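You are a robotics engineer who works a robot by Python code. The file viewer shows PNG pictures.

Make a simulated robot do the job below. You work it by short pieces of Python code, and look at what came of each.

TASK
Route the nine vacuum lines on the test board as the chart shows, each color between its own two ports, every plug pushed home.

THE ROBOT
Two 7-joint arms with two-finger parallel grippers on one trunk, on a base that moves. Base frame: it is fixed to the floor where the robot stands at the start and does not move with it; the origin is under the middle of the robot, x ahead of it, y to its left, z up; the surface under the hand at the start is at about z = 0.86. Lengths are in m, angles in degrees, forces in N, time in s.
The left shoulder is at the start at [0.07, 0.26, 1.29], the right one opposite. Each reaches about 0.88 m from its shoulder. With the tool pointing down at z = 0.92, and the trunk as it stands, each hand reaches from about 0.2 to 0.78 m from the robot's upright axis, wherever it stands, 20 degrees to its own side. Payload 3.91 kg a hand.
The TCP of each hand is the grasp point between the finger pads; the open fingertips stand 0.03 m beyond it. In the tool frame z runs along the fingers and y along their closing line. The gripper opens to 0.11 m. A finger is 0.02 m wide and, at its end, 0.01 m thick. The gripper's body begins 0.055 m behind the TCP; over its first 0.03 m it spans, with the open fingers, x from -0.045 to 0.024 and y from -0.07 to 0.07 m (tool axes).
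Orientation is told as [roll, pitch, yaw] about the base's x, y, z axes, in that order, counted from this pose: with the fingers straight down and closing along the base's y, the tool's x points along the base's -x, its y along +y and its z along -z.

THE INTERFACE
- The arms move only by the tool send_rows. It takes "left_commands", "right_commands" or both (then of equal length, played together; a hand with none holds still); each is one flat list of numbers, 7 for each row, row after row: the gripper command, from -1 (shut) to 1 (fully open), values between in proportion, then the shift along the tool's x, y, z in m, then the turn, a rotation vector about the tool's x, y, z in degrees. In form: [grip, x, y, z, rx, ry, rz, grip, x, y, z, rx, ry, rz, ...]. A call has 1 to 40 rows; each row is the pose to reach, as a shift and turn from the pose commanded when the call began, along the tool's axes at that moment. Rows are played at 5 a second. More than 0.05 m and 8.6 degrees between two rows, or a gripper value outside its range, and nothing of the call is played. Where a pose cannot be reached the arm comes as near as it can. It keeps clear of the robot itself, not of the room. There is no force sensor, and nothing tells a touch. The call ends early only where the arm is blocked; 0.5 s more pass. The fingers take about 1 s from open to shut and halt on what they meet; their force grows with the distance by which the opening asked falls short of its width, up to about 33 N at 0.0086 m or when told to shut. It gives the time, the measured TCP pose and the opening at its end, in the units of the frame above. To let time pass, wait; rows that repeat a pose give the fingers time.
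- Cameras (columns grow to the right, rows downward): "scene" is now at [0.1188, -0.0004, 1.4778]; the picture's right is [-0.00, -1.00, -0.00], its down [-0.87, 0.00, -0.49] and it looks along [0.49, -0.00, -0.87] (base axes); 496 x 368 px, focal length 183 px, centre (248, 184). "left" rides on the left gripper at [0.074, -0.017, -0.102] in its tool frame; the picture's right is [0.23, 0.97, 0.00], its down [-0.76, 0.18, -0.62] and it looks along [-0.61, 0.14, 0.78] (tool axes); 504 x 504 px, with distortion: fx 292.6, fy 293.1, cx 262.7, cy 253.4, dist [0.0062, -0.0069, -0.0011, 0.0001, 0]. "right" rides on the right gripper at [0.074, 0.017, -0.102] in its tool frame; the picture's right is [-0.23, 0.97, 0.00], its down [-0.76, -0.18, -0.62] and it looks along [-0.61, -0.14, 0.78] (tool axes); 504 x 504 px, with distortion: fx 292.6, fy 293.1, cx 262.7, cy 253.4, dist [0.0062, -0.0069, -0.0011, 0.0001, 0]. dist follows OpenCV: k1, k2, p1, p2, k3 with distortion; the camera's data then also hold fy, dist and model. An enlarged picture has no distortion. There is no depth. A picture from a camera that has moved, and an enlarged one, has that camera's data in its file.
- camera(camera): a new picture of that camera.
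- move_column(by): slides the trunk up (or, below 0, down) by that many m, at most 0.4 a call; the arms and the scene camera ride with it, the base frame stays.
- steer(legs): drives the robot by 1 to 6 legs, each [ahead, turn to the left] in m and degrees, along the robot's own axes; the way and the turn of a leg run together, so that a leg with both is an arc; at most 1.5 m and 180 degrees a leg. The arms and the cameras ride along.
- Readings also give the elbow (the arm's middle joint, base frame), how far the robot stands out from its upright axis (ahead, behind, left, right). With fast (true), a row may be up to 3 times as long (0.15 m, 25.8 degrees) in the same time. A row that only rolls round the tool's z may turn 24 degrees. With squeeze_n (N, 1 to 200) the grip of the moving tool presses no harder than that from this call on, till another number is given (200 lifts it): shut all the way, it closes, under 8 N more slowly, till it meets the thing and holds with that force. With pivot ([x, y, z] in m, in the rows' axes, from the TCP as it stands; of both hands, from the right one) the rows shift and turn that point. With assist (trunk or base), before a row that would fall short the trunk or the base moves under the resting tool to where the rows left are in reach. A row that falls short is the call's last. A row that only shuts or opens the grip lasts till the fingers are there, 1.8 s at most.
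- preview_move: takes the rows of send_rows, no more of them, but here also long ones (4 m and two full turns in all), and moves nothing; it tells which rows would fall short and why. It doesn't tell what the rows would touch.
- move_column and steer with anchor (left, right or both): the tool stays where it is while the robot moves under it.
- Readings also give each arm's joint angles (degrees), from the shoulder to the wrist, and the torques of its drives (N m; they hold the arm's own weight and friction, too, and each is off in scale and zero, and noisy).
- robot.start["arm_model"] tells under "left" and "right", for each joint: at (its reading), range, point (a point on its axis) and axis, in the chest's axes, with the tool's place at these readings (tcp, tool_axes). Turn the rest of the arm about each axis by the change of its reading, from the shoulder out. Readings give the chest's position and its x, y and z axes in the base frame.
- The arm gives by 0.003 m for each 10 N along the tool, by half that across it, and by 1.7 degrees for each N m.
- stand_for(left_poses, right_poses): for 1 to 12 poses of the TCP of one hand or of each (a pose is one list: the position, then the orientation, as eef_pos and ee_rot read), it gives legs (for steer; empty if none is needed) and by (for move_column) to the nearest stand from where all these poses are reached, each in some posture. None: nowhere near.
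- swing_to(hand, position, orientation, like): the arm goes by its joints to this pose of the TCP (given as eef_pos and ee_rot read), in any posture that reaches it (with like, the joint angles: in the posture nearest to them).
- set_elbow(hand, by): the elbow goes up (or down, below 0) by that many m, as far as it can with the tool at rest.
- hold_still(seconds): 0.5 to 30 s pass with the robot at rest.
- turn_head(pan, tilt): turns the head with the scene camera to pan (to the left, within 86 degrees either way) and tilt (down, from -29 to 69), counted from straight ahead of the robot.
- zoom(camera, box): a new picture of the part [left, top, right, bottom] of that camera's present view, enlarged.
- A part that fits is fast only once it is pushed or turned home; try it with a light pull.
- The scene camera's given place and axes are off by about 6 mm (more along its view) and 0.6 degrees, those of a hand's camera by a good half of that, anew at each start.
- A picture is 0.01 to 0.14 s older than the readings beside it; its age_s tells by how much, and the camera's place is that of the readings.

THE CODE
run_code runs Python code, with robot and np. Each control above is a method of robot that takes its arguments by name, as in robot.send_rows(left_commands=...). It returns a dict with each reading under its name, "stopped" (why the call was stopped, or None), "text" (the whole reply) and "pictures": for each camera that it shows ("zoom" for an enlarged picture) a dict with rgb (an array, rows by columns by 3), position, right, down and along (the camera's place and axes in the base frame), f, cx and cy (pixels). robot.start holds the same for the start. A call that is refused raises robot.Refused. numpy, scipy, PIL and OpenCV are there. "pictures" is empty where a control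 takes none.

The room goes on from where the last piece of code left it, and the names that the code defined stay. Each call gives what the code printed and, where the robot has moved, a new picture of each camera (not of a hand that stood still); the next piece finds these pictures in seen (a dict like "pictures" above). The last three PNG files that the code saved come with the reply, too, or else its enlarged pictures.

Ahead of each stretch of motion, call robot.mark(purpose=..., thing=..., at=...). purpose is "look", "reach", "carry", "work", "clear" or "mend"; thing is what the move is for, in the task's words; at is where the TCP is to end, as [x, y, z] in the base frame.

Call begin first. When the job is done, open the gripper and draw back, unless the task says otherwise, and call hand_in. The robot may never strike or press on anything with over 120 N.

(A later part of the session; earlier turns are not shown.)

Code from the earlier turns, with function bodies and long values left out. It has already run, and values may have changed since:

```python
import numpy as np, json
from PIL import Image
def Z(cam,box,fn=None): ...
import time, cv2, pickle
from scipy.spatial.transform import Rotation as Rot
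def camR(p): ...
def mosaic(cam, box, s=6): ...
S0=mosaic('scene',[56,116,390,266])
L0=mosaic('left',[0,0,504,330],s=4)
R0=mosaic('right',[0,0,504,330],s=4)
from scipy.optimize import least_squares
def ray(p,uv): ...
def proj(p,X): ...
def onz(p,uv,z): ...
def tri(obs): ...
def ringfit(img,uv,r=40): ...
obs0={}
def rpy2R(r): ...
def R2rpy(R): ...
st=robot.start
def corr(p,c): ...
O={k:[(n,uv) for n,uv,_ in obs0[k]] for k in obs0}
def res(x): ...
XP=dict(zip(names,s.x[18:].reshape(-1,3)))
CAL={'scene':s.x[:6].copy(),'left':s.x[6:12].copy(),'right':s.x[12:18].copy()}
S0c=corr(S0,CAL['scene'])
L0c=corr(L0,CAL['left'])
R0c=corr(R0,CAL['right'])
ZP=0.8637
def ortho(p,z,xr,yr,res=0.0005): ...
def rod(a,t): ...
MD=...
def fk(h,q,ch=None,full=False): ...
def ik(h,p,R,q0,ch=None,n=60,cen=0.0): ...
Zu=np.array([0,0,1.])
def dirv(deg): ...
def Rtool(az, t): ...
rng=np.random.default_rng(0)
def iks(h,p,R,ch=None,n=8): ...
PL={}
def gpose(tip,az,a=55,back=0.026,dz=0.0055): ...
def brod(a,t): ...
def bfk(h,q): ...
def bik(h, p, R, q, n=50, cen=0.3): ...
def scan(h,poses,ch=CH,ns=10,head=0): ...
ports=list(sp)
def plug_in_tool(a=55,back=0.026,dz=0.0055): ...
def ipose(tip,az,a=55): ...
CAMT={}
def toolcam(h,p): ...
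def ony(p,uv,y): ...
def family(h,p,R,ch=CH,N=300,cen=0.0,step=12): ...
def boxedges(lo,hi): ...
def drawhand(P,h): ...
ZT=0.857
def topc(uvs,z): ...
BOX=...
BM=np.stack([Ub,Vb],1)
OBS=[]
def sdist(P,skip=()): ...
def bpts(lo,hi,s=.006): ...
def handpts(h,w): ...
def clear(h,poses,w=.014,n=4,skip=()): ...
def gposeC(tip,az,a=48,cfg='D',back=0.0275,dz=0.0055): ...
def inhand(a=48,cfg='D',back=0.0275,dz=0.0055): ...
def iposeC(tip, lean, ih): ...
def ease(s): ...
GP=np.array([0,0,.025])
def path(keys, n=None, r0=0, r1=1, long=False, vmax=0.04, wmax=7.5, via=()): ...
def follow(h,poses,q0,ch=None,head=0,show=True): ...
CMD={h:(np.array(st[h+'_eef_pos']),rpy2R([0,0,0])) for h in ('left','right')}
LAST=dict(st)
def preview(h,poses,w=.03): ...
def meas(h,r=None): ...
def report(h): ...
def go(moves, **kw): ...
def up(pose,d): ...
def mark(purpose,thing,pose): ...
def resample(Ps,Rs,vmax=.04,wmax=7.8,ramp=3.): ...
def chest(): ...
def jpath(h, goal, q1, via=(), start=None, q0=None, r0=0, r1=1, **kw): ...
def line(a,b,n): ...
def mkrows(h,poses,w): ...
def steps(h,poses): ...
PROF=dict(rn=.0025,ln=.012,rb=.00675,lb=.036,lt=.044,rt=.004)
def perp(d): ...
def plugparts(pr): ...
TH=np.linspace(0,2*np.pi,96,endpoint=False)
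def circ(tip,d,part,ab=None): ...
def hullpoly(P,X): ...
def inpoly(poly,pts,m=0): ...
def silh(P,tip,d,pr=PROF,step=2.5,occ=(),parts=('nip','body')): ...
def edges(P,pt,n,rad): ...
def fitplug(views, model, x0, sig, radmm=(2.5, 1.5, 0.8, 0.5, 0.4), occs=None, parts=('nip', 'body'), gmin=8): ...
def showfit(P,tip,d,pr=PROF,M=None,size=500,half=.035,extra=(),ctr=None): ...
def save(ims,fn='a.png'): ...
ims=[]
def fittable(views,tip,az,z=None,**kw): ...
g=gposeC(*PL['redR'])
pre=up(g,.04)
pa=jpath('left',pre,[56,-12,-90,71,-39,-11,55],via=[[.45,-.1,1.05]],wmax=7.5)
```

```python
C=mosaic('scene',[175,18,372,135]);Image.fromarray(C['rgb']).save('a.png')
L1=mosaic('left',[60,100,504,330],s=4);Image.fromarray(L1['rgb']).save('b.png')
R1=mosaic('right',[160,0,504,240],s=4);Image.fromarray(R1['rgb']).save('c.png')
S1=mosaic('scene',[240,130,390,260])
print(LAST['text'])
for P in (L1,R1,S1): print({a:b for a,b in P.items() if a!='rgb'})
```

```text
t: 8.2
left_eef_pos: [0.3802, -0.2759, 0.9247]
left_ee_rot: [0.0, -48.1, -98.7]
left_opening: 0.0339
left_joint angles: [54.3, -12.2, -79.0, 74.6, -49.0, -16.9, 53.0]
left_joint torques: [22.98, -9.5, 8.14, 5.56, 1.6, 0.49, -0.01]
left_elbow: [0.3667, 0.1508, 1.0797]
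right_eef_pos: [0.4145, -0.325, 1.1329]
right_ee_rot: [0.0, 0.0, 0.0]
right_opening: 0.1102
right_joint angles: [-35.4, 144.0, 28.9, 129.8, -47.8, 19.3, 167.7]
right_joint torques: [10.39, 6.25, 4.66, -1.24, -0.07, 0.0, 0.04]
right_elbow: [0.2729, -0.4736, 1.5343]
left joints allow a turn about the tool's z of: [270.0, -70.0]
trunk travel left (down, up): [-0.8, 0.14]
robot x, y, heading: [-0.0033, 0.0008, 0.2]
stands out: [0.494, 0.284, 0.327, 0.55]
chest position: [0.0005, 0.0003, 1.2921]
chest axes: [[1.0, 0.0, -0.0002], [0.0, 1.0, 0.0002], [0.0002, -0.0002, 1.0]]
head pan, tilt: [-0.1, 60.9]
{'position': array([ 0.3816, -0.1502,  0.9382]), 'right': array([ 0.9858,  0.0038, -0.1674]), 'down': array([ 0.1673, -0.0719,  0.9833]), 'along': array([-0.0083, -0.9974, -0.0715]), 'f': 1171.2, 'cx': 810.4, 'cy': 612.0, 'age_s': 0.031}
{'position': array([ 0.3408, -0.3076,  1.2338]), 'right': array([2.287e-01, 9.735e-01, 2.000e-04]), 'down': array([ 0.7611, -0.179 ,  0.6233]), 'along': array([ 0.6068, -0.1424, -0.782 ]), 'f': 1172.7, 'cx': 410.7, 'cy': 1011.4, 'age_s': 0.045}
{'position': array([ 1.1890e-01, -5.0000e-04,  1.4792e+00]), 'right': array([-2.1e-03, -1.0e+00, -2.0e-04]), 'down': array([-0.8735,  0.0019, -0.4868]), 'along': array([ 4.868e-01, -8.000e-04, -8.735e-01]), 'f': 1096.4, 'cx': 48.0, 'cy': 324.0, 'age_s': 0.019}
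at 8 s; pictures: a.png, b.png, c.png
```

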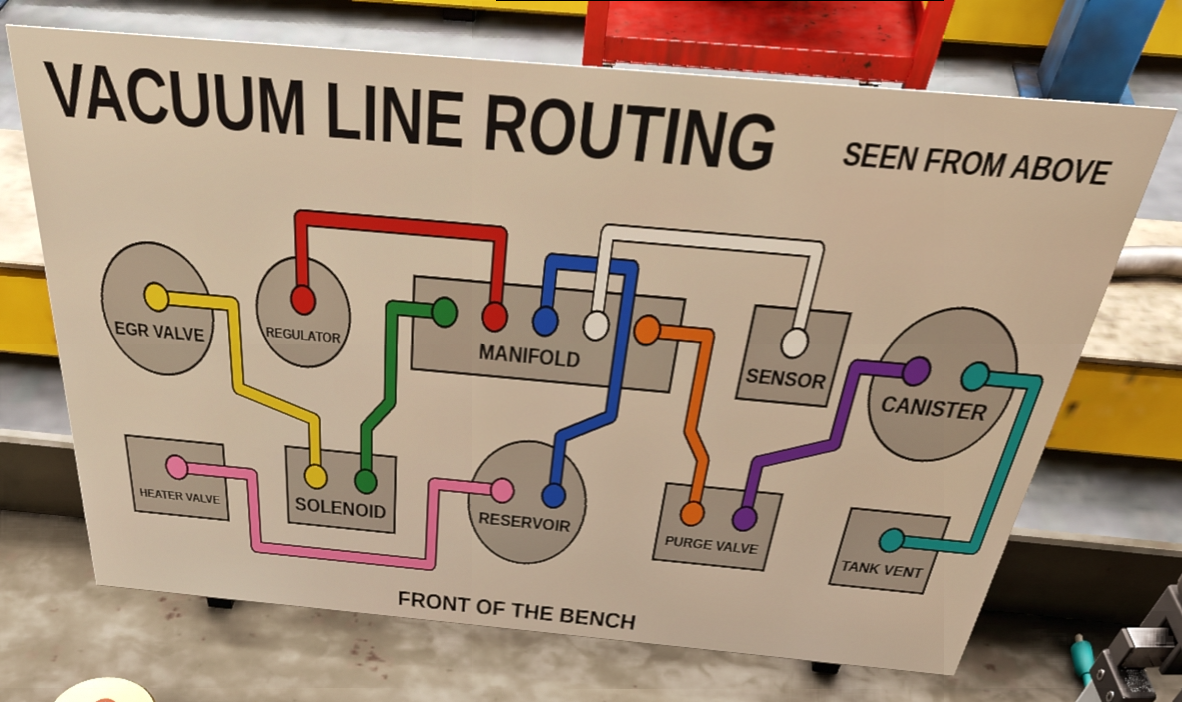

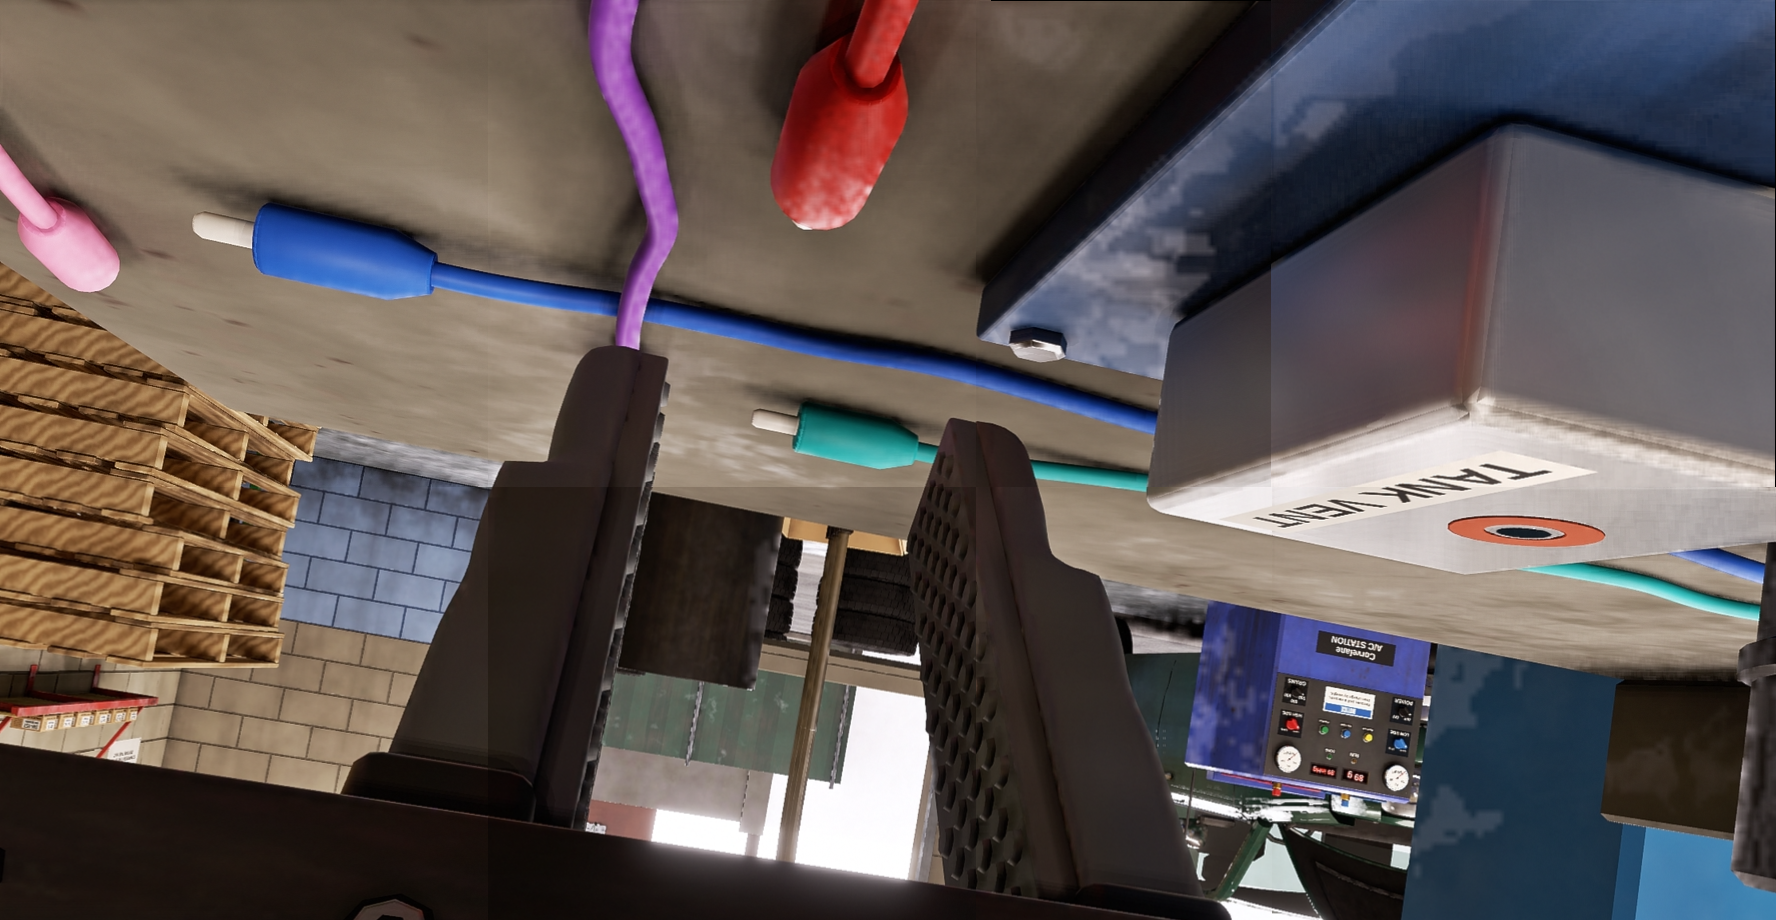

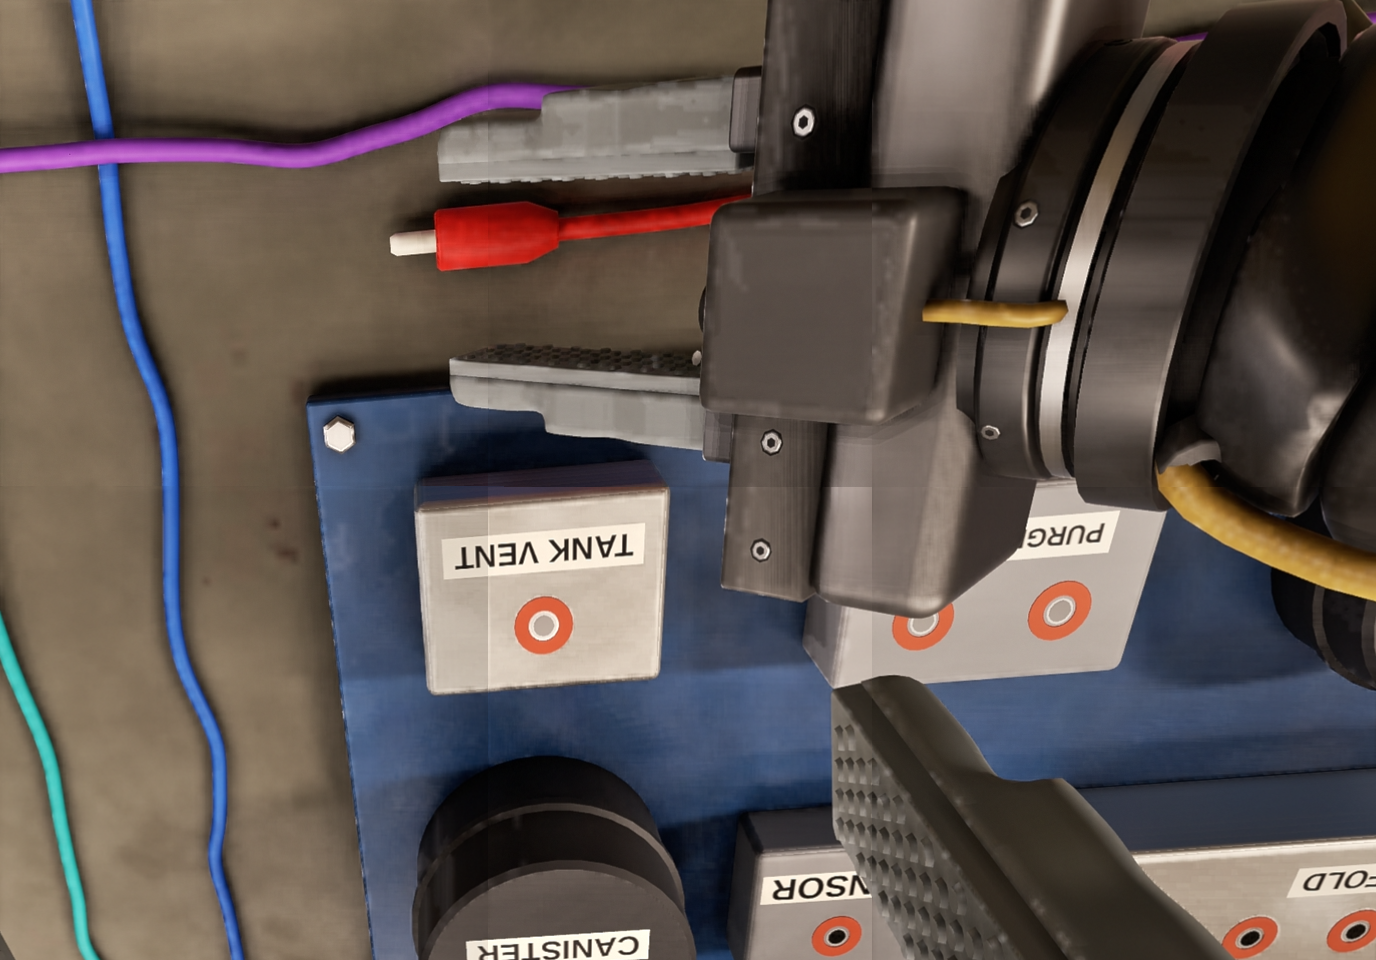

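```python
ROUTE=dict(yellow=('egr','s1'),red=('reg','m2'),green=('m1','s2'),blue=('m3','r2'),white=('m4','sen'),orange=('m5','p1'),purple=('c1','p2'),teal=('c2','tank'),pink=('heat','r1'))
def crop(P,uv,r=30,k=6):
    A=np.array([[k,0,r*k-k*uv[0]+.5*k-.5],[0,k,r*k-k*uv[1]+.5*k-.5]]);im=cv2.warpAffine(P['rgb'],A,(2*r*k,2*r*k),flags=cv2.INTER_CUBIC)
    im=np.clip((im/255.)**.6*255,0,255).astype(np.uint8);cv2.drawMarker(im,(r*k,r*k),(0,255,0),cv2.MARKER_CROSS,14,1);return im
pk=[(L0,(1455,869)),(L0,(1396,980)),(L0,(584,686)),(L0,(586,827)),(L1,(947,419)),(L1,(907,543)),(L1,(667,357)),(R1,(440,181)),(R1,(450,358)),(R0,(607,871)),(R0,(667,981)),(R0,(1457,687))]
c=[crop(P,uv,24,6) for P,uv in pk]
Image.fromarray(np.concatenate([np.concatenate(c[:6],1),np.concatenate(c[6:],1)],0)).save('a.png')
L1c=corr(L1,CAL['left'])
ims=[]
for k in ('redR','blueN','tealN','pinkR'): ims.append(showfit(L1c,PL[k][0],dirv(PL[k][1]),size=400))
ims.append(showfit(L1c,XP['tank'],-Zu,size=400,extra=[circ(XP['tank'],Zu,[(0,.009)])]))
save(ims,'b.png')
```

```text
at 8 s; pictures: a.png, b.png
```

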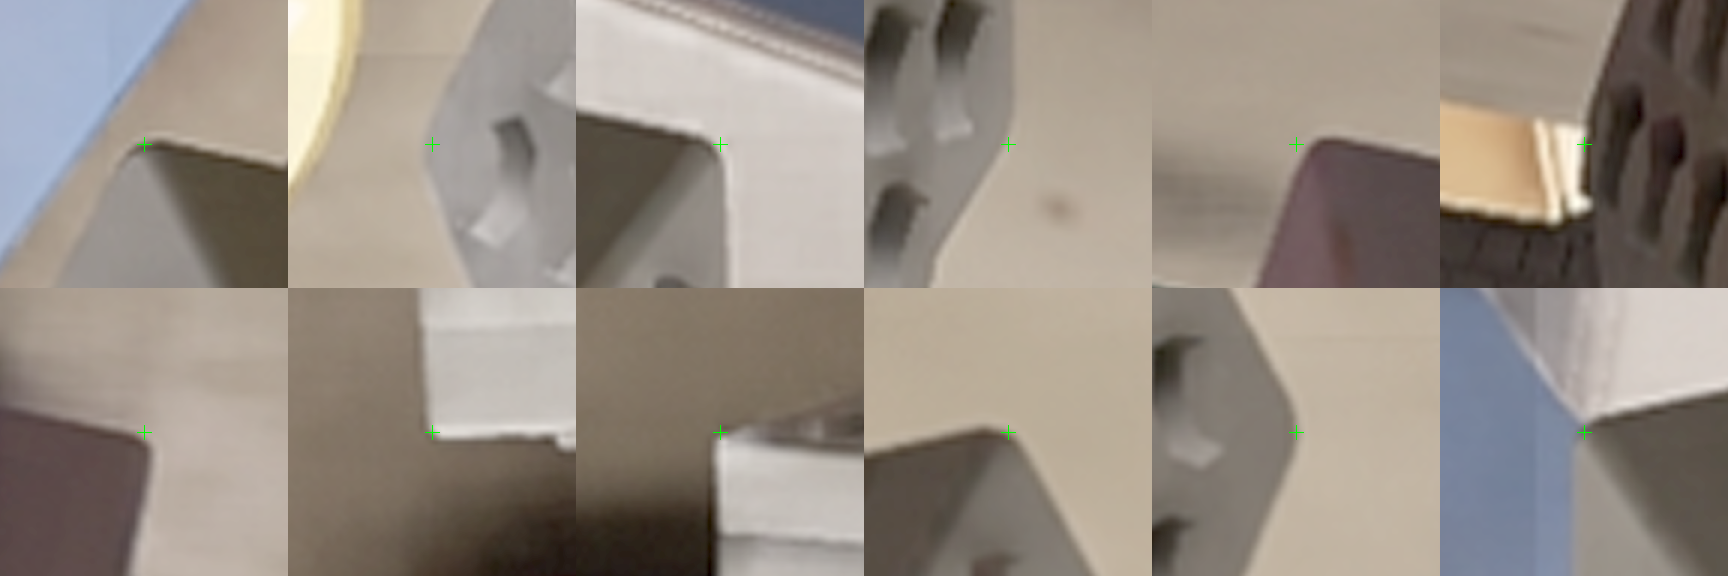

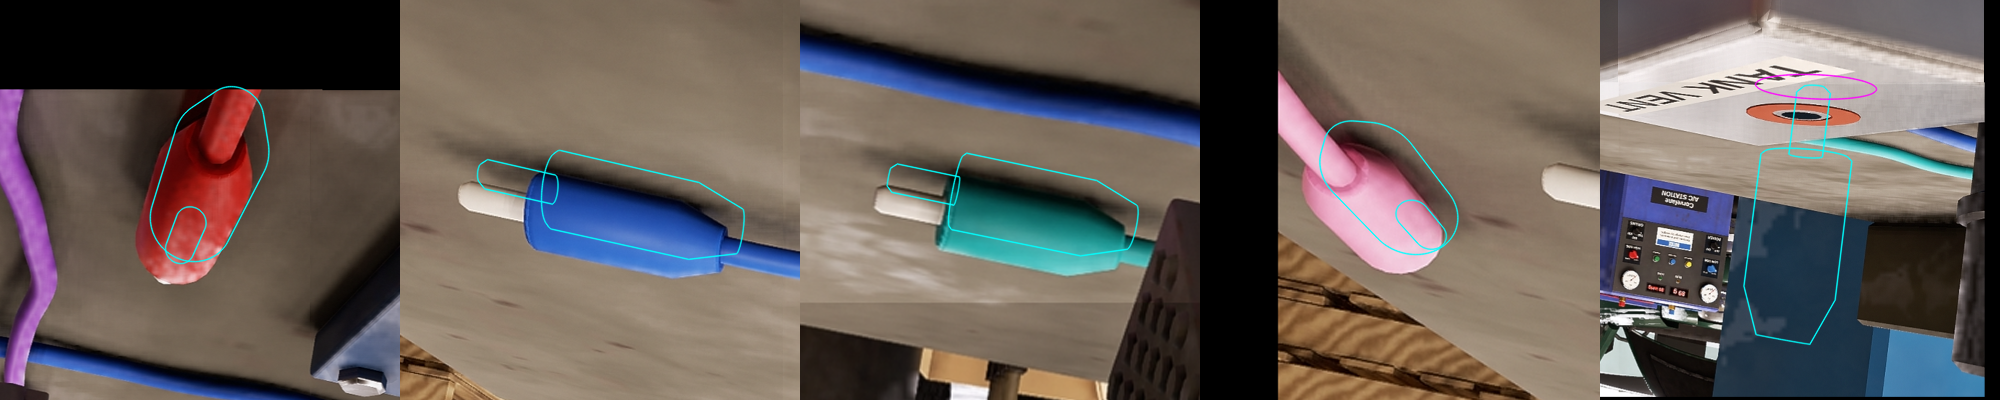

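```python
VIEWS=[]  # dict(cam,P(raw pose),obs{name:(uv,sigma)},state)
def bare(P): return {k:P[k] for k in ('position','right','down','along','f','cx','cy')}
def addview(cam,P,obs,state=None):
    VIEWS.append(dict(cam=cam,P=bare(P),obs=obs,state=dict(LAST if state is None else state,pictures=None)));return len(VIEWS)-1
def plugmid(P,tip,az,sh=(0,0,0)):
    mod=lambda x:(x[:3],dirv(x[3]),PROF)
    x,sd,M=fitplug([P],mod,np.r_[tip+np.array(sh),az],[.003,.003,.003,3]);return proj(P,x[:3]-.024*dirv(x[3]))
def ringedge(P,X,n=48,rr=.009,sh=(0,0),rad=None,mask=None):
    # centre of a port ring by its outer edge; returns pixel of the centre, rms, share of good points
    t=np.linspace(0,2*np.pi,n,endpoint=False);C0=np.c_[np.cos(t),np.sin(t),np.zeros(n)]
    ppm=P['f']/((X-P['position'])@P['along'])/1000;x=np.r_[sh,1.]
    c0=proj(P,X);U=proj(P,X+rr*C0)-c0;T=np.roll(U,-1,0)-np.roll(U,1,0);N=np.c_[T[:,1],-T[:,0]];N/=np.linalg.norm(N,axis=1)[:,None];N*=np.sign((N*U).sum(1))[:,None]
    im=P['rgb']
    for rm in (rad or 3,1.2,.6):
        pt=c0+x[:2]+x[2]*U;r=max(2.5,rm*ppm);s=np.arange(-r-1,r+1.01,.25);gq=pt[:,None]+s[None,:,None]*N[:,None]-.5
        v=cv2.remap(im,gq[...,0].astype(np.float32),gq[...,1].astype(np.float32),cv2.INTER_CUBIC).astype(float)
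        o=v[...,0]-v[...,1];gr=o[:,:-8]-o[:,8:];ss=s[4:-4];k=gr.argmax(1);gm=gr[np.arange(n),k]
        W=np.maximum(gr-.5*gm[:,None],0)*(np.abs(ss[None]-ss[k][:,None])<2.5);d=(W*ss).sum(1)/(W.sum(1)+1e-9)
        vin=v[np.arange(n),np.maximum(k-4,0)];hue=(vin[:,1]-vin[:,2])/(vin[:,0]-vin[:,2]+1e-6)
        ok=(gm>max(15,.4*np.percentile(gm,80)))&(hue>.05)&(hue<.5)
        if mask is not None: ok&=mask(pt)
        if ok.sum()<6: return None,9,0
        e=pt+d[:,None]*N
        f=lambda x:np.r_[((c0+x[:2]+x[2]*U-e)*N).sum(1)[ok],(x[2]-1)/.02]
        so=least_squares(f,x,loss='cauchy',f_scale=.4);x=so.x
    rs=so.fun[:-1];good=np.abs(rs)<1
    return c0+x[:2],x[2],good.sum()/n
def vobs(nm): return {k:(np.array(uv),.3 if k in obs0 else 1.2) for k in O for n,uv in O[k] if n==nm and (k in obs0 or k.startswith('bolt'))}
oS,oL,oR=vobs('S'),vobs('L'),vobs('R')
for k in ('redR','redL','purpleL','purpleR','pinkL','pinkR','orangeR','tealN','blueN'): oS['p_'+k]=(plugmid(S0c,*PL[k]),.4)
for k in ('redL','purpleL','pinkL','orangeR'): oL['p_'+k]=(plugmid(L0c,*PL[k]),.5)
for k in ('redR','purpleR','tealN'): oR['p_'+k]=(plugmid(R0c,*PL[k]),.5)
oL.update({'F:left:+:+':((1453.5,868),1.),'F:left:-:+':((1394,980),1.5),'F:left:+:-':((584.5,685.5),1.),'F:left:-:-':((587,824),1.5)})
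oR.update({'F:right:+:-':((606,870),1.),'F:right:-:-':((668,980),1.5),'F:right:+:+':((1456,686),1.)})
addview('scene',S0,oS,st);addview('left',L0,oL,st);addview('right',R0,oR,st)
o1={'p_'+k:(plugmid(L1c,*PL[k],sh=(-.003,0,.004)),.8) for k in ('redR','blueN','tealN','pinkR')}
o1['tank']=(ringedge(L1c,XP['tank']+[-.002,0,.004])[0],.6);print(o1)
o1.update({'F:left:+:+':((950,417.5),1.),'F:left:-:+':((907,541),1.5),'F:left:+:-':((668.5,357.5),1.)})
addview('left',L1,o1)
R1c=corr(R1,CAL['right'])
o2={k:(ringedge(R1c,XP[k])[0],.3) for k in ('tank','p1','sen','m4')};o2['p_redR']=(plugmid(R1c,*PL['redR']),.5)
o2.update({'F:left:-:-':((439,182),1.),'F:left:-:+':((449,358.5),1.)});addview('right',R1,o2)
S1c=corr(S1,CAL['scene']);addview('scene',S1,{**{k:(ringedge(S1c,XP[k])[0],.3) for k in ('c1','c2','sen')},**{'p_'+k:(plugmid(S1c,*PL[k]),.4) for k in ('purpleR','tealN','blueN')}})
for k in PL: XP['p_'+k]=PL[k][0]-.024*dirv(PL[k][1])
FING=np.array([.0095,.029,0.])
def BA(verbose=True):
    global FING,ZP,ZT
    nm=sorted({k for v in VIEWS for k in v['obs'] if not k.startswith('F:')});nv=len(VIEWS)
    def unpack(x): return dict(zip(('scene','left','right'),x[:18].reshape(3,6))),x[18:21],x[21:21+6*nv].reshape(nv,6),dict(zip(nm,x[21+6*nv:].reshape(-1,3)))
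    def rs(x,det=False):
        cal,F,vn,X=unpack(x);r=[];D=[]
        for v,e in zip(VIEWS,vn):
            P=corr(corr(v['P'],e),cal[v['cam']])
            for k,(uv,sg) in v['obs'].items():
                if k.startswith('F:'):
                    _,h,sx,sy=k.split(':');pt=np.array([F[0]*int(sx+'1'),(v['state'][h+'_opening']/2+F[2])*int(sy+'1'),F[1]])
                    if h==v['cam']: u=proj(corr(dict(v['P'],**CAMT[h]),cal[h]),pt)
                    else: p,R=meas(h,v['state']);u=proj(P,p+R@pt);sg=sg*2.5
                else: u=proj(P,X[k])
                r+=list((u-uv)/sg);D.append((v['cam'],k,(u-uv).round(1)))
            r+=list(e/([.0006]*3+[.0012]*3))
        r+=list(cal['scene']/[.003,.003,.005,.007,.007,.007])
        for h in ('left','right'): r+=list(cal[h]/[.002,.002,.003,.004,.004,.004])
        r+=list((F-[.0095,.03,0])/[.001,.002,.0005])
        for g_ in (['m1','m2','m3','m4','m5'],['c1','c2'],['s1','s2'],['r1','r2'],['p1','p2'],['boltL','boltR'],[k for k in nm if k.startswith('p_')]):
            z=np.array([X[k][2] for k in g_]); r+=list((z-z.mean())/.0001)
        return D if det else np.array(r)
    x0=np.r_[CAL['scene'],CAL['left'],CAL['right'],FING,np.concatenate([v.get('e',np.zeros(6)) for v in VIEWS]),np.concatenate([XP[k] for k in nm])]
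    s=least_squares(rs,x0,x_scale=.001,loss='soft_l1',f_scale=2,max_nfev=15)
    cal,FING,vn,X=unpack(s.x);CAL.update(cal);XP.update(X)
    for v,e in zip(VIEWS,vn): v['e']=e
    ZP=np.mean([X[k][2] for k in nm if k.startswith('p_')]);ZT=ZP-.00675
    sd=np.sqrt(np.diag(np.linalg.inv(s.jac.T@s.jac)))
    print('cost',round(s.cost,1),'dof',len(s.fun)-len(s.x),'ZT',round(ZT,4),'FING',FING.round(4),sd[18:21].round(4))
    if verbose:
        for k in cal: print(k,(cal[k]*[1e3,1e3,1e3,57.3,57.3,57.3]).round(2))
        print((vn*[1e3,1e3,1e3,57.3,57.3,57.3]).round(2)[-8:])
        print([d for d in rs(s.x,True) if np.abs(d[2]).max()>1.2])
        print({k:XP[k].round(4).tolist() for k in ports}, sd[-3:].round(4))
BA()
```

```text
{'p_redR': (array([834.02755041, 145.19105366]), 0.8), 'p_blueN': (array([327.74812136, 251.50481541]), 0.8), 'p_tealN': (array([841.32999042, 435.17825291]), 0.8), 'p_pinkR': (array([ 71.59307384, 247.18690588]), 0.8), 'tank': (array([1523.92954405,  532.22867305]), 0.6)}
cost 63.2 dof 111 ZT 0.8571 FING [0.0096 0.0295 0.0004] [0.0001 0.001  0.0002]
scene [3.29 0.27 2.66 0.32 0.47 0.2 ]
left [ 1.61 -2.1   0.51  0.    0.13  0.02]
right [ 1.64 -1.7  -1.81  0.01  0.1   0.13]
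[[ 0.05  0.04  0.17  0.   -0.    0.  ]
 [ 0.34  1.31  0.04 -0.05 -0.    0.02]
 [-1.03  1.19  0.64 -0.03 -0.05  0.  ]
 [ 1.98 -1.87  0.63  0.    0.03 -0.02]
 [-1.01  1.12  0.53 -0.04 -0.03  0.  ]
 [-0.06  0.08 -0.12 -0.   -0.    0.01]]
[('right', 'F:right:+:-', array([-0.5, -1.3])), ('right', 'F:right:-:-', array([-1.4, -0.5])), ('right', 'F:right:+:+', array([2.1, 0.2])), ('left', 'F:left:+:+', array([-2.4, -0.7])), ('left', 'F:left:-:+', array([-2. , -1.8])), ('left', 'F:left:+:-', array([3.7, 1. ])), ('right', 'F:left:-:-', array([11. , -7.7])), ('right', 'F:left:-:+', array([ 9.5, -9.1]))]
{'egr': [0.6649, 0.2172, 0.9169], 'reg': [0.6549, 0.1136, 0.9091], 'm1': [0.6401, 0.0171, 0.913], 'm2': [0.6348, -0.0167, 0.913], 'm3': [0.6296, -0.0506, 0.913], 'm4': [0.6242, -0.0844, 0.913], 'm5': [0.6191, -0.1183, 0.913], 'sen': [0.6041, -0.2147, 0.8969], 'c1': [0.5815, -0.2948, 0.9373], 'c2': [0.5756, -0.3326, 0.9373], 'heat': [0.5551, 0.2322, 0.8988], 's1': [0.5415, 0.1251, 0.9031], 's2': [0.5356, 0.0872, 0.9031], 'r1': [0.5229, -0.0148, 0.9131], 'r2': [0.5171, -0.0526, 0.9131], 'p1': [0.4983, -0.1536, 0.9031], 'p2': [0.4925, -0.1914, 0.9031], 'tank': [0.4706, -0.297, 0.898]} [0.0007 0.0006 0.0013]
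at 8 s; pictures: none, as the robot has not moved
```

```python
for v in VIEWS:
    if v['cam']!='scene':
        p,R=meas(v['cam'],v['state']);print(v['cam'],(R.T@(v['P']['position']-p)).round(4),Rot.from_matrix(camR(CAMT[v['cam']]).T@R.T@camR(v['P'])).as_rotvec(degrees=True).round(2),'fk',((fk(v['cam'],v['state'][v['cam']+'_joint angles'],np.array(v['state']['chest position']))[0]-p)*1000).round(1))
for i in range(3): BA(i==2)
print(CMD['left'][0],meas('left')[0])
```

```text
left [ 0.0745 -0.0174 -0.1023] [ 0.05 -0.05  0.01] fk [-0.4  1.   0.9]
right [ 0.0736  0.0174 -0.1009] [-0.05 -0.03  0.03] fk [-0.1 -0.3 -0.4]
left [ 0.0731 -0.0176 -0.1017] [0.02 0.05 0.14] fk [0.1 0.1 1.2]
right [ 0.0737  0.0174 -0.1009] [-0.03 -0.02  0.03] fk [0.9 0.4 0.3]
cost 15.2 dof 111 ZT 0.8598 FING [0.0097 0.0305 0.0009] [0.0001 0.0007 0.0001]
cost 15.2 dof 111 ZT 0.8598 FING [0.0097 0.0305 0.0009] [0.0001 0.0007 0.0001]
cost 15.2 dof 111 ZT 0.8598 FING [0.0097 0.0305 0.0009] [0.0001 0.0007 0.0001]
scene [3.16 1.93 4.31 0.42 0.5  0.26]
left [ 2.02 -2.74 -0.18 -0.08 -0.    0.03]
right [ 1.77 -2.39 -2.74 -0.08  0.07  0.21]
[[ 0.05  0.07  0.12  0.01  0.01 -0.01]
 [ 0.36  0.18 -0.05 -0.01  0.02  0.04]
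 [ 0.15  0.05  0.13 -0.01 -0.02 -0.  ]
 [ 0.04  0.2   0.27 -0.02 -0.01 -0.06]
 [-0.03  0.06  0.17 -0.01  0.03 -0.02]
 [ 0.06  0.01 -0.06  0.    0.    0.01]]
[('left', 'F:left:-:+', array([-0.1, -1.3])), ('right', 'F:left:-:+', array([-0. ,  1.4]))]
{'egr': [0.6616, 0.2151, 0.9196], 'reg': [0.6515, 0.1123, 0.912], 'm1': [0.6366, 0.0165, 0.9159], 'm2': [0.6313, -0.0171, 0.9159], 'm3': [0.6261, -0.0507, 0.9159], 'm4': [0.6208, -0.0843, 0.9159], 'm5': [0.6156, -0.1179, 0.9159], 'sen': [0.6006, -0.2137, 0.8999], 'c1': [0.5779, -0.2931, 0.94], 'c2': [0.5721, -0.3306, 0.94], 'heat': [0.5526, 0.2302, 0.9015], 's1': [0.539, 0.1238, 0.9058], 's2': [0.5331, 0.0862, 0.9058], 'r1': [0.5203, -0.015, 0.9158], 'r2': [0.5145, -0.0526, 0.9158], 'p1': [0.4958, -0.1529, 0.9058], 'p2': [0.4899, -0.1904, 0.9058], 'tank': [0.4683, -0.2952, 0.9003]} [0.0004 0.0005 0.0008]
[ 0.38003016 -0.27700675  0.92570537] [ 0.3802 -0.2759  0.9247]
at 8 s; pictures: none, as the robot has not moved
```

```python
def refresh():
    global S0c,OBS
    S0c=corr(corr(S0,VIEWS[0]['e']),CAL['scene']);OBS=[]
    zs={'heat':'heat','sol':'s1','purge':'p1','tank':'tank','man':'m1','sen':'sen'}
    for k,(uvs,z) in BOX.items():
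        z=XP[zs[k]][2] if k in zs else ZT+.009
        c=topc(uvs,z)@BM;OBS.append((k,'box',c.min(0),c.max(0),z))
    for k,uv,e,z in (('egr',(816,130),(871,130),XP['egr'][2]),('reg',(968,147),(1014,147),XP['reg'][2]),('res',(1186,306),(1252,306),XP['r1'][2]),('can',(1627,206),(1699,206),XP['c1'][2])):
        c=onz(S0c,uv,z)[:2];OBS.append((k,'cyl',c,np.linalg.norm(onz(S0c,e,z)[:2]-c)+.002,z))
    OBS.append(('chart','box',np.array([-0.36,.775]),np.array([.30,.94]),1.2))
old=S0c;zold=0.8637;refresh()
for k in PL:
    t=onz(S0c,proj(old,PL[k][0]),ZP);t,a,M=fittable([S0c],t,PL[k][1]) if k not in('tealF','blueF') else (t,PL[k][1],0);PL[k]=(t,a)
def toolfrom(h,Pnom):
    R=camR(Pnom)@camR(CAMT[h]).T;return Pnom['position']-R@CAMT[h]['position'],Rot.from_matrix(R).as_matrix()
pt,Rt=toolfrom('left',corr(L1,VIEWS[3]['e']))
print('true-cmd',((pt-CMD['left'][0])*1000).round(1),Rot.from_matrix(Rt@CMD['left'][1].T).as_rotvec(degrees=True).round(2),PL['redR'])
g=gposeC(*PL['redR']);print(g[0],clear('left',[g],.034))
def sline(a,b,n):
    rv=Rot.from_matrix(a[1].T@b[1]).as_rotvec()
    return [(a[0]+(b[0]-a[0])*s,a[1]@Rot.from_rotvec(rv*s).as_matrix()) for s in ease(np.arange(1,n+1)/n)]
gc=(g[0]-(pt-CMD['left'][0]),g[1])
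mark('reach','red line, right plug',g)
go({'left':(sline(CMD['left'],gc,5),.032)})
def zoomat(cam,X,half,Pn=None):
    P=robot.camera(camera=cam)['pictures'][cam] if Pn is None else Pn
    Pc=corr(P,CAL[cam]);c=proj(Pc,X);W,H=(496,368) if cam=='scene' else (504,504)
    r=max(half*P['f']/((X-Pc['position'])@Pc['along']),W/12);rh=r*H/W
    x=np.clip(c[0],r,W-r);y=np.clip(c[1],rh,H-rh)
    return Z(cam,[float(x-r),float(y-rh),float(x+r),float(y+rh)])
X=PL['redR'][0]-.025*dirv(PL['redR'][1])
zl=zoomat('left',X,.035);zr=zoomat('right',X,.035)
save([showfit(corr(zl,CAL['left']),PL['redR'][0],dirv(PL['redR'][1])),showfit(corr(zr,CAL['right']),PL['redR'][0],dirv(PL['redR'][1]))])
```

```text
true-cmd [-0.1  0.2 -0.2] [-0.1  -0.07  0.01] (array([ 0.37139825, -0.31716495,  0.86658593]), np.float64(-98.66330912438806))
[ 0.37789077 -0.27455369  0.8885913 ] finger-table 1mm@0, finger-board 10mm@0, body-purge 16mm@0, finger-tank 24mm@0
left t 9.5 pos [ 0.3778 -0.2745  0.8881] err mm [-0.2  0.3 -0.7] deg [-0.19  0.1  -0.01] open 0.0321 q [ 51 -12 -81  71 -45 -15  48] chest z 1.2921 stopped None
at 10 s; pictures: scene, left, a.png
```

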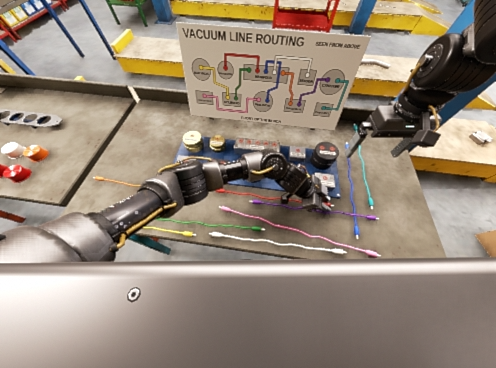

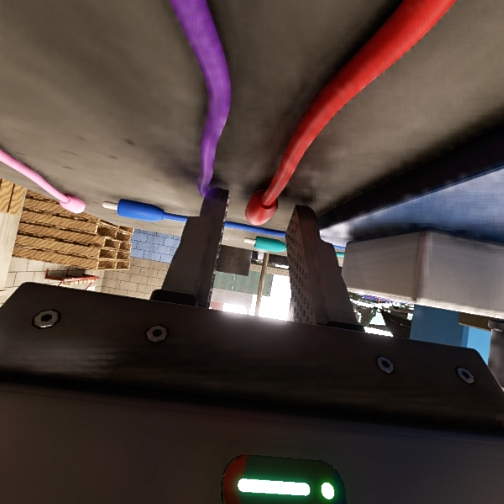

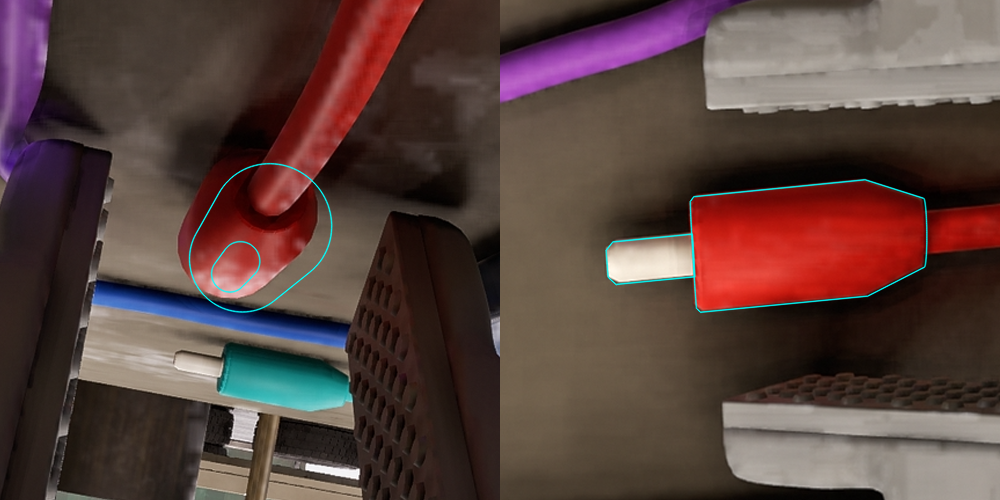

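```python
def tcam(h,P): return corr(dict(P,**CAMT[h]),CAL[h])
def fingerocc(P,w,pose=None):
    out=[]
    for s in (1,-1):
        for lo,hi in (((-.0098,s*(w/2+.0002),.008),(.0098,s*(w/2+.0095),.0306)),((-.0105,s*(w/2+.0002),-.055),(.0105,s*(w/2+.0145),.01))):
            X=bpts(lo,hi,1.)
            if pose is not None: X=X@pose[1].T+pose[0]
            uv,i=hullpoly(P,X);out.append(uv[i])
    return out
zt=tcam('left',zl);tp,ax=inhand()
e1=np.array([0,1.,0]);e2=np.cross(ax,e1)
def ihmodel(tp,ax):
    e1=np.array([0,1.,0]);e1=e1-ax*(ax@e1);e1/=np.linalg.norm(e1);e2=np.cross(ax,e1)
    def mod(x):
        d=ax+x[3]*e1+x[4]*e2;d=d/np.linalg.norm(d);c=tp-.027*ax+x[0]*ax+x[1]*e1+x[2]*e2
        return c+.027*d,d,PROF
    return mod
mod=ihmodel(tp,ax)
x,sd,M=fitplug([zt],mod,np.zeros(5),[.001,.003,.003,.02,.02],parts=('body',))
print('axial, y, e2',(x[:3]*1000).round(2),np.degrees(x[3:]).round(2),(sd*1000).round(2),'e2 world',(CMD['left'][1]@e2).round(2))
pt,Rt=toolfrom('left',zl);print('cam-derived - cmd',((pt-CMD['left'][0])*1000).round(1),Rot.from_matrix(Rt@CMD['left'][1].T).as_rotvec(degrees=True).round(2), zl['age_s'])
im=showfit(zt,*mod(x),M,size=700,half=.03,extra=[np.array([[.0097,s*.017,.0305],[-.0097,s*.017,.0305]]) for s in (1,-1)])
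save([im])
```

```text
axial, y, e2 [ 0.66 -0.01 -0.45] [ 0.13 -0.47] [0.36 0.05 0.09 2.18 3.56] e2 world [0. 0. 1.]
cam-derived - cmd [-1.8  1.2 -1.1] [-0.13  0.05  0.02] 0.042
at 10 s; pictures: a.png
```

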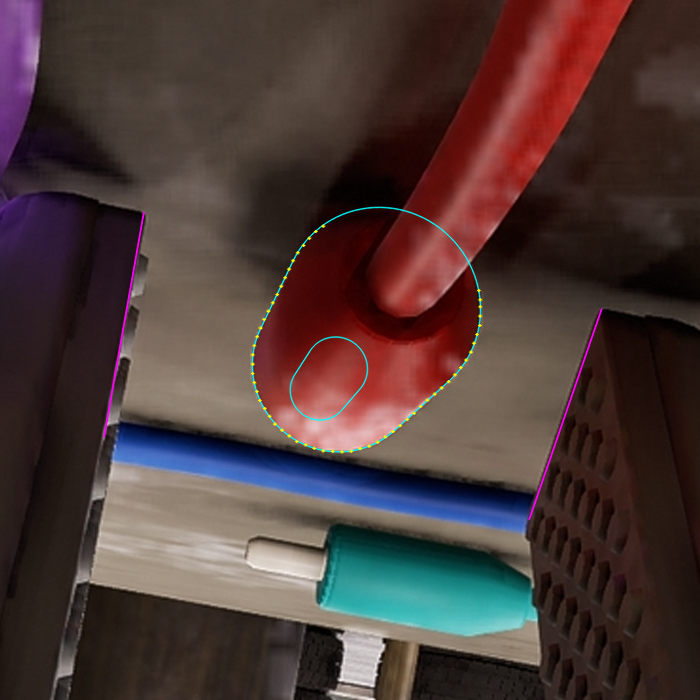

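```python
mark('reach','red line, right plug',g)
go({'left':([up(CMD['left'],-.0005)],0.0)})
zl=zoomat('left',X,.035,);zt=tcam('left',zl)
x,sd,M=fitplug([zt],mod,np.zeros(5),[.001,.003,.003,.02,.02],parts=('body',),occs=[fingerocc(zt,LAST['left_opening'])])
print('axial, y, e2',(x[:3]*1000).round(2),np.degrees(x[3:]).round(2),(sd*1000).round(2))
zr=zoomat('right',X,.035)
save([showfit(zt,*mod(x),M,half=.03),showfit(corr(zr,CAL['right']),PL['redR'][0],dirv(PL['redR'][1]))])
IH={'left':mod(x)[:2]}
def bestq(h,pose,q0=None,N=60,wj=.08):
    ch,Rb=chest();q0=np.array(LAST[h+'_joint angles'] if q0 is None else q0,float)
    qs=MD[h]['lo']+(MD[h]['hi']-MD[h]['lo'])*rng.uniform(.08,.92,(N,7));qs[0]=q0
    q,e,mg,P=bik(h,np.tile(Rb.T@(pose[0]-ch),(N,1)),np.tile(Rb.T@pose[1],(N,1,1)),qs,n=60,cen=.1)
    sc=np.where((e<1e-3)&(P[:,3,2]+ch[2]>1.0),np.minimum(mg,30)-wj*np.abs(q-q0)[:,:6].sum(1)-.02*np.abs(q-q0)[:,6],-1e3);i=sc.argmax()
    return (q[i],mg[i]) if sc[i]>-999 else (None,-1)
def plugpts(ih): return circ(ih[0],ih[1],[(0,.0025),(.012,.007),(.036,.007),(.044,.004)])[::8]
def clearplug(ih,poses):
    pts=plugpts(ih);return [int(1000*min(d.min() for d in sdist(pts@R.T+p).values())) for p,R in poses]
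ip=iposeC(XP['m2']+[0,0,.02],105,IH['left']);q1,mg=bestq('left',ip);print(q1.round(),mg)
s0=CMD['left'][0]+CMD['left'][1]@GP
pa=jpath('left',ip,q1,via=[s0+[.005,.02,.06],[.5,-.13,1.0],XP['m2']+[-.012,-.008,.068]],r0=.15,r1=.92)
print(len(pa),steps('left',pa),preview('left',pa,0));follow('left',pa,LAST['left_joint angles']);print(clear('left',pa[3:]));print(clearplug(IH['left'],pa))
```

```text
left t 10.3 pos [ 0.378  -0.2746  0.8879] err mm [ 0.   0.2 -0.4] deg [-0.19  0.1  -0.01] open 0.0123 q [ 51 -12 -81  70 -45 -15  48] chest z 1.2921 stopped None
axial, y, e2 [ 0.16 -0.08 -0.11] [-0.19 -0.33] [0.88 0.11 0.22 6.11 8.7 ]
[  72.   18.  -79.   75.  -52.   -1. -116.] 31.966562062370265
27 (np.float64(0.0314), np.float64(7.63)) every row is in reach
  follow left: n 27, max err 0.0000, min margin 11@0, max step 9, end [  81   19  -98   78  -38    6 -106] elbow [0.43 0.35 1.23]
finger-man 34mm@23, finger-tank 46mm@0, finger-purge 62mm@4, finger-board 64mm@0
[5, 24, 51, 54, 56, 60, 60, 62, 64, 67, 71, 73, 74, 75, 74, 73, 72, 70, 65, 63, 56, 52, 49, 45, 40, 25, 19]
at 10 s; pictures: scene, left, a.png
```

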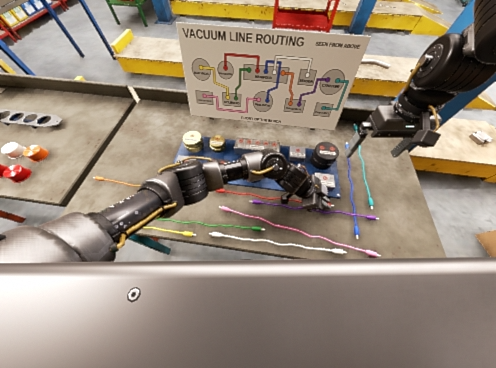

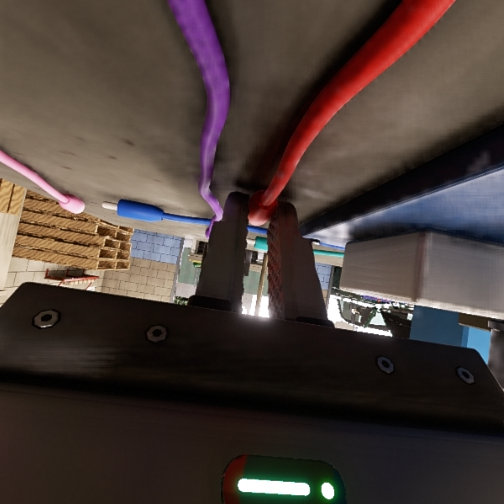

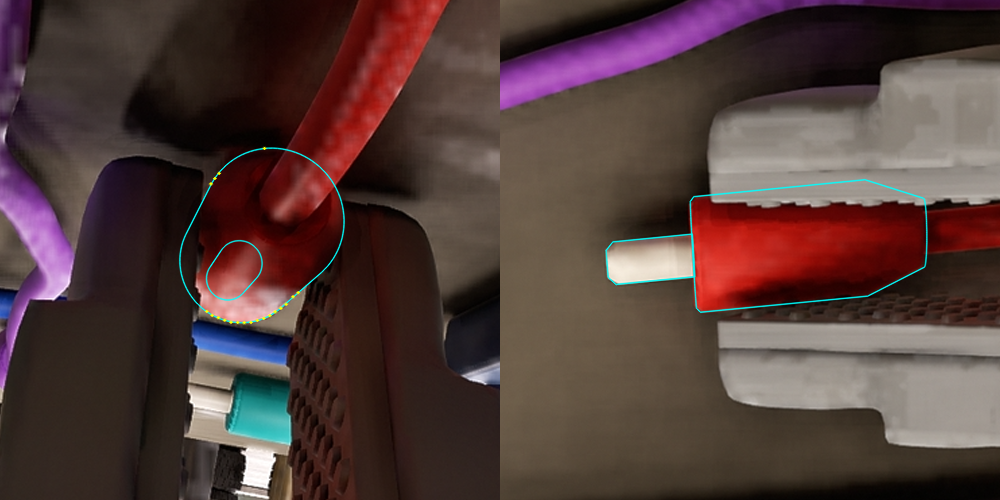

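```python
mark('carry','red line plug to manifold port 2',iposeC(XP['m2']-[0,0,.012],105,IH['left']))
go({'left':(pa,0.0)})
zl=zoomat('left',XP['m2']+[0,0,.025],.04);zs=zoomat('scene',XP['m2']+[0,0,.025],.04)
Image.fromarray(zl['rgb']).save('a.png');Image.fromarray(zs['rgb']).resize((992,736),Image.BICUBIC).save('b.png')
Image.fromarray(mosaic('scene',[150,90,370,240],s=4)['rgb']).save('c.png')
```

```text
left t 16.2 pos [0.6256 0.0037 0.9789] err mm [ 0.1 -0.4 -0.4] deg [-0.23 -0.03  0.29] open 0.0123 q [  86   18 -107   80  -30    8 -100] chest z 1.2888 stopped None
at 17 s; pictures: scene, left, a.png, b.png, c.png
```

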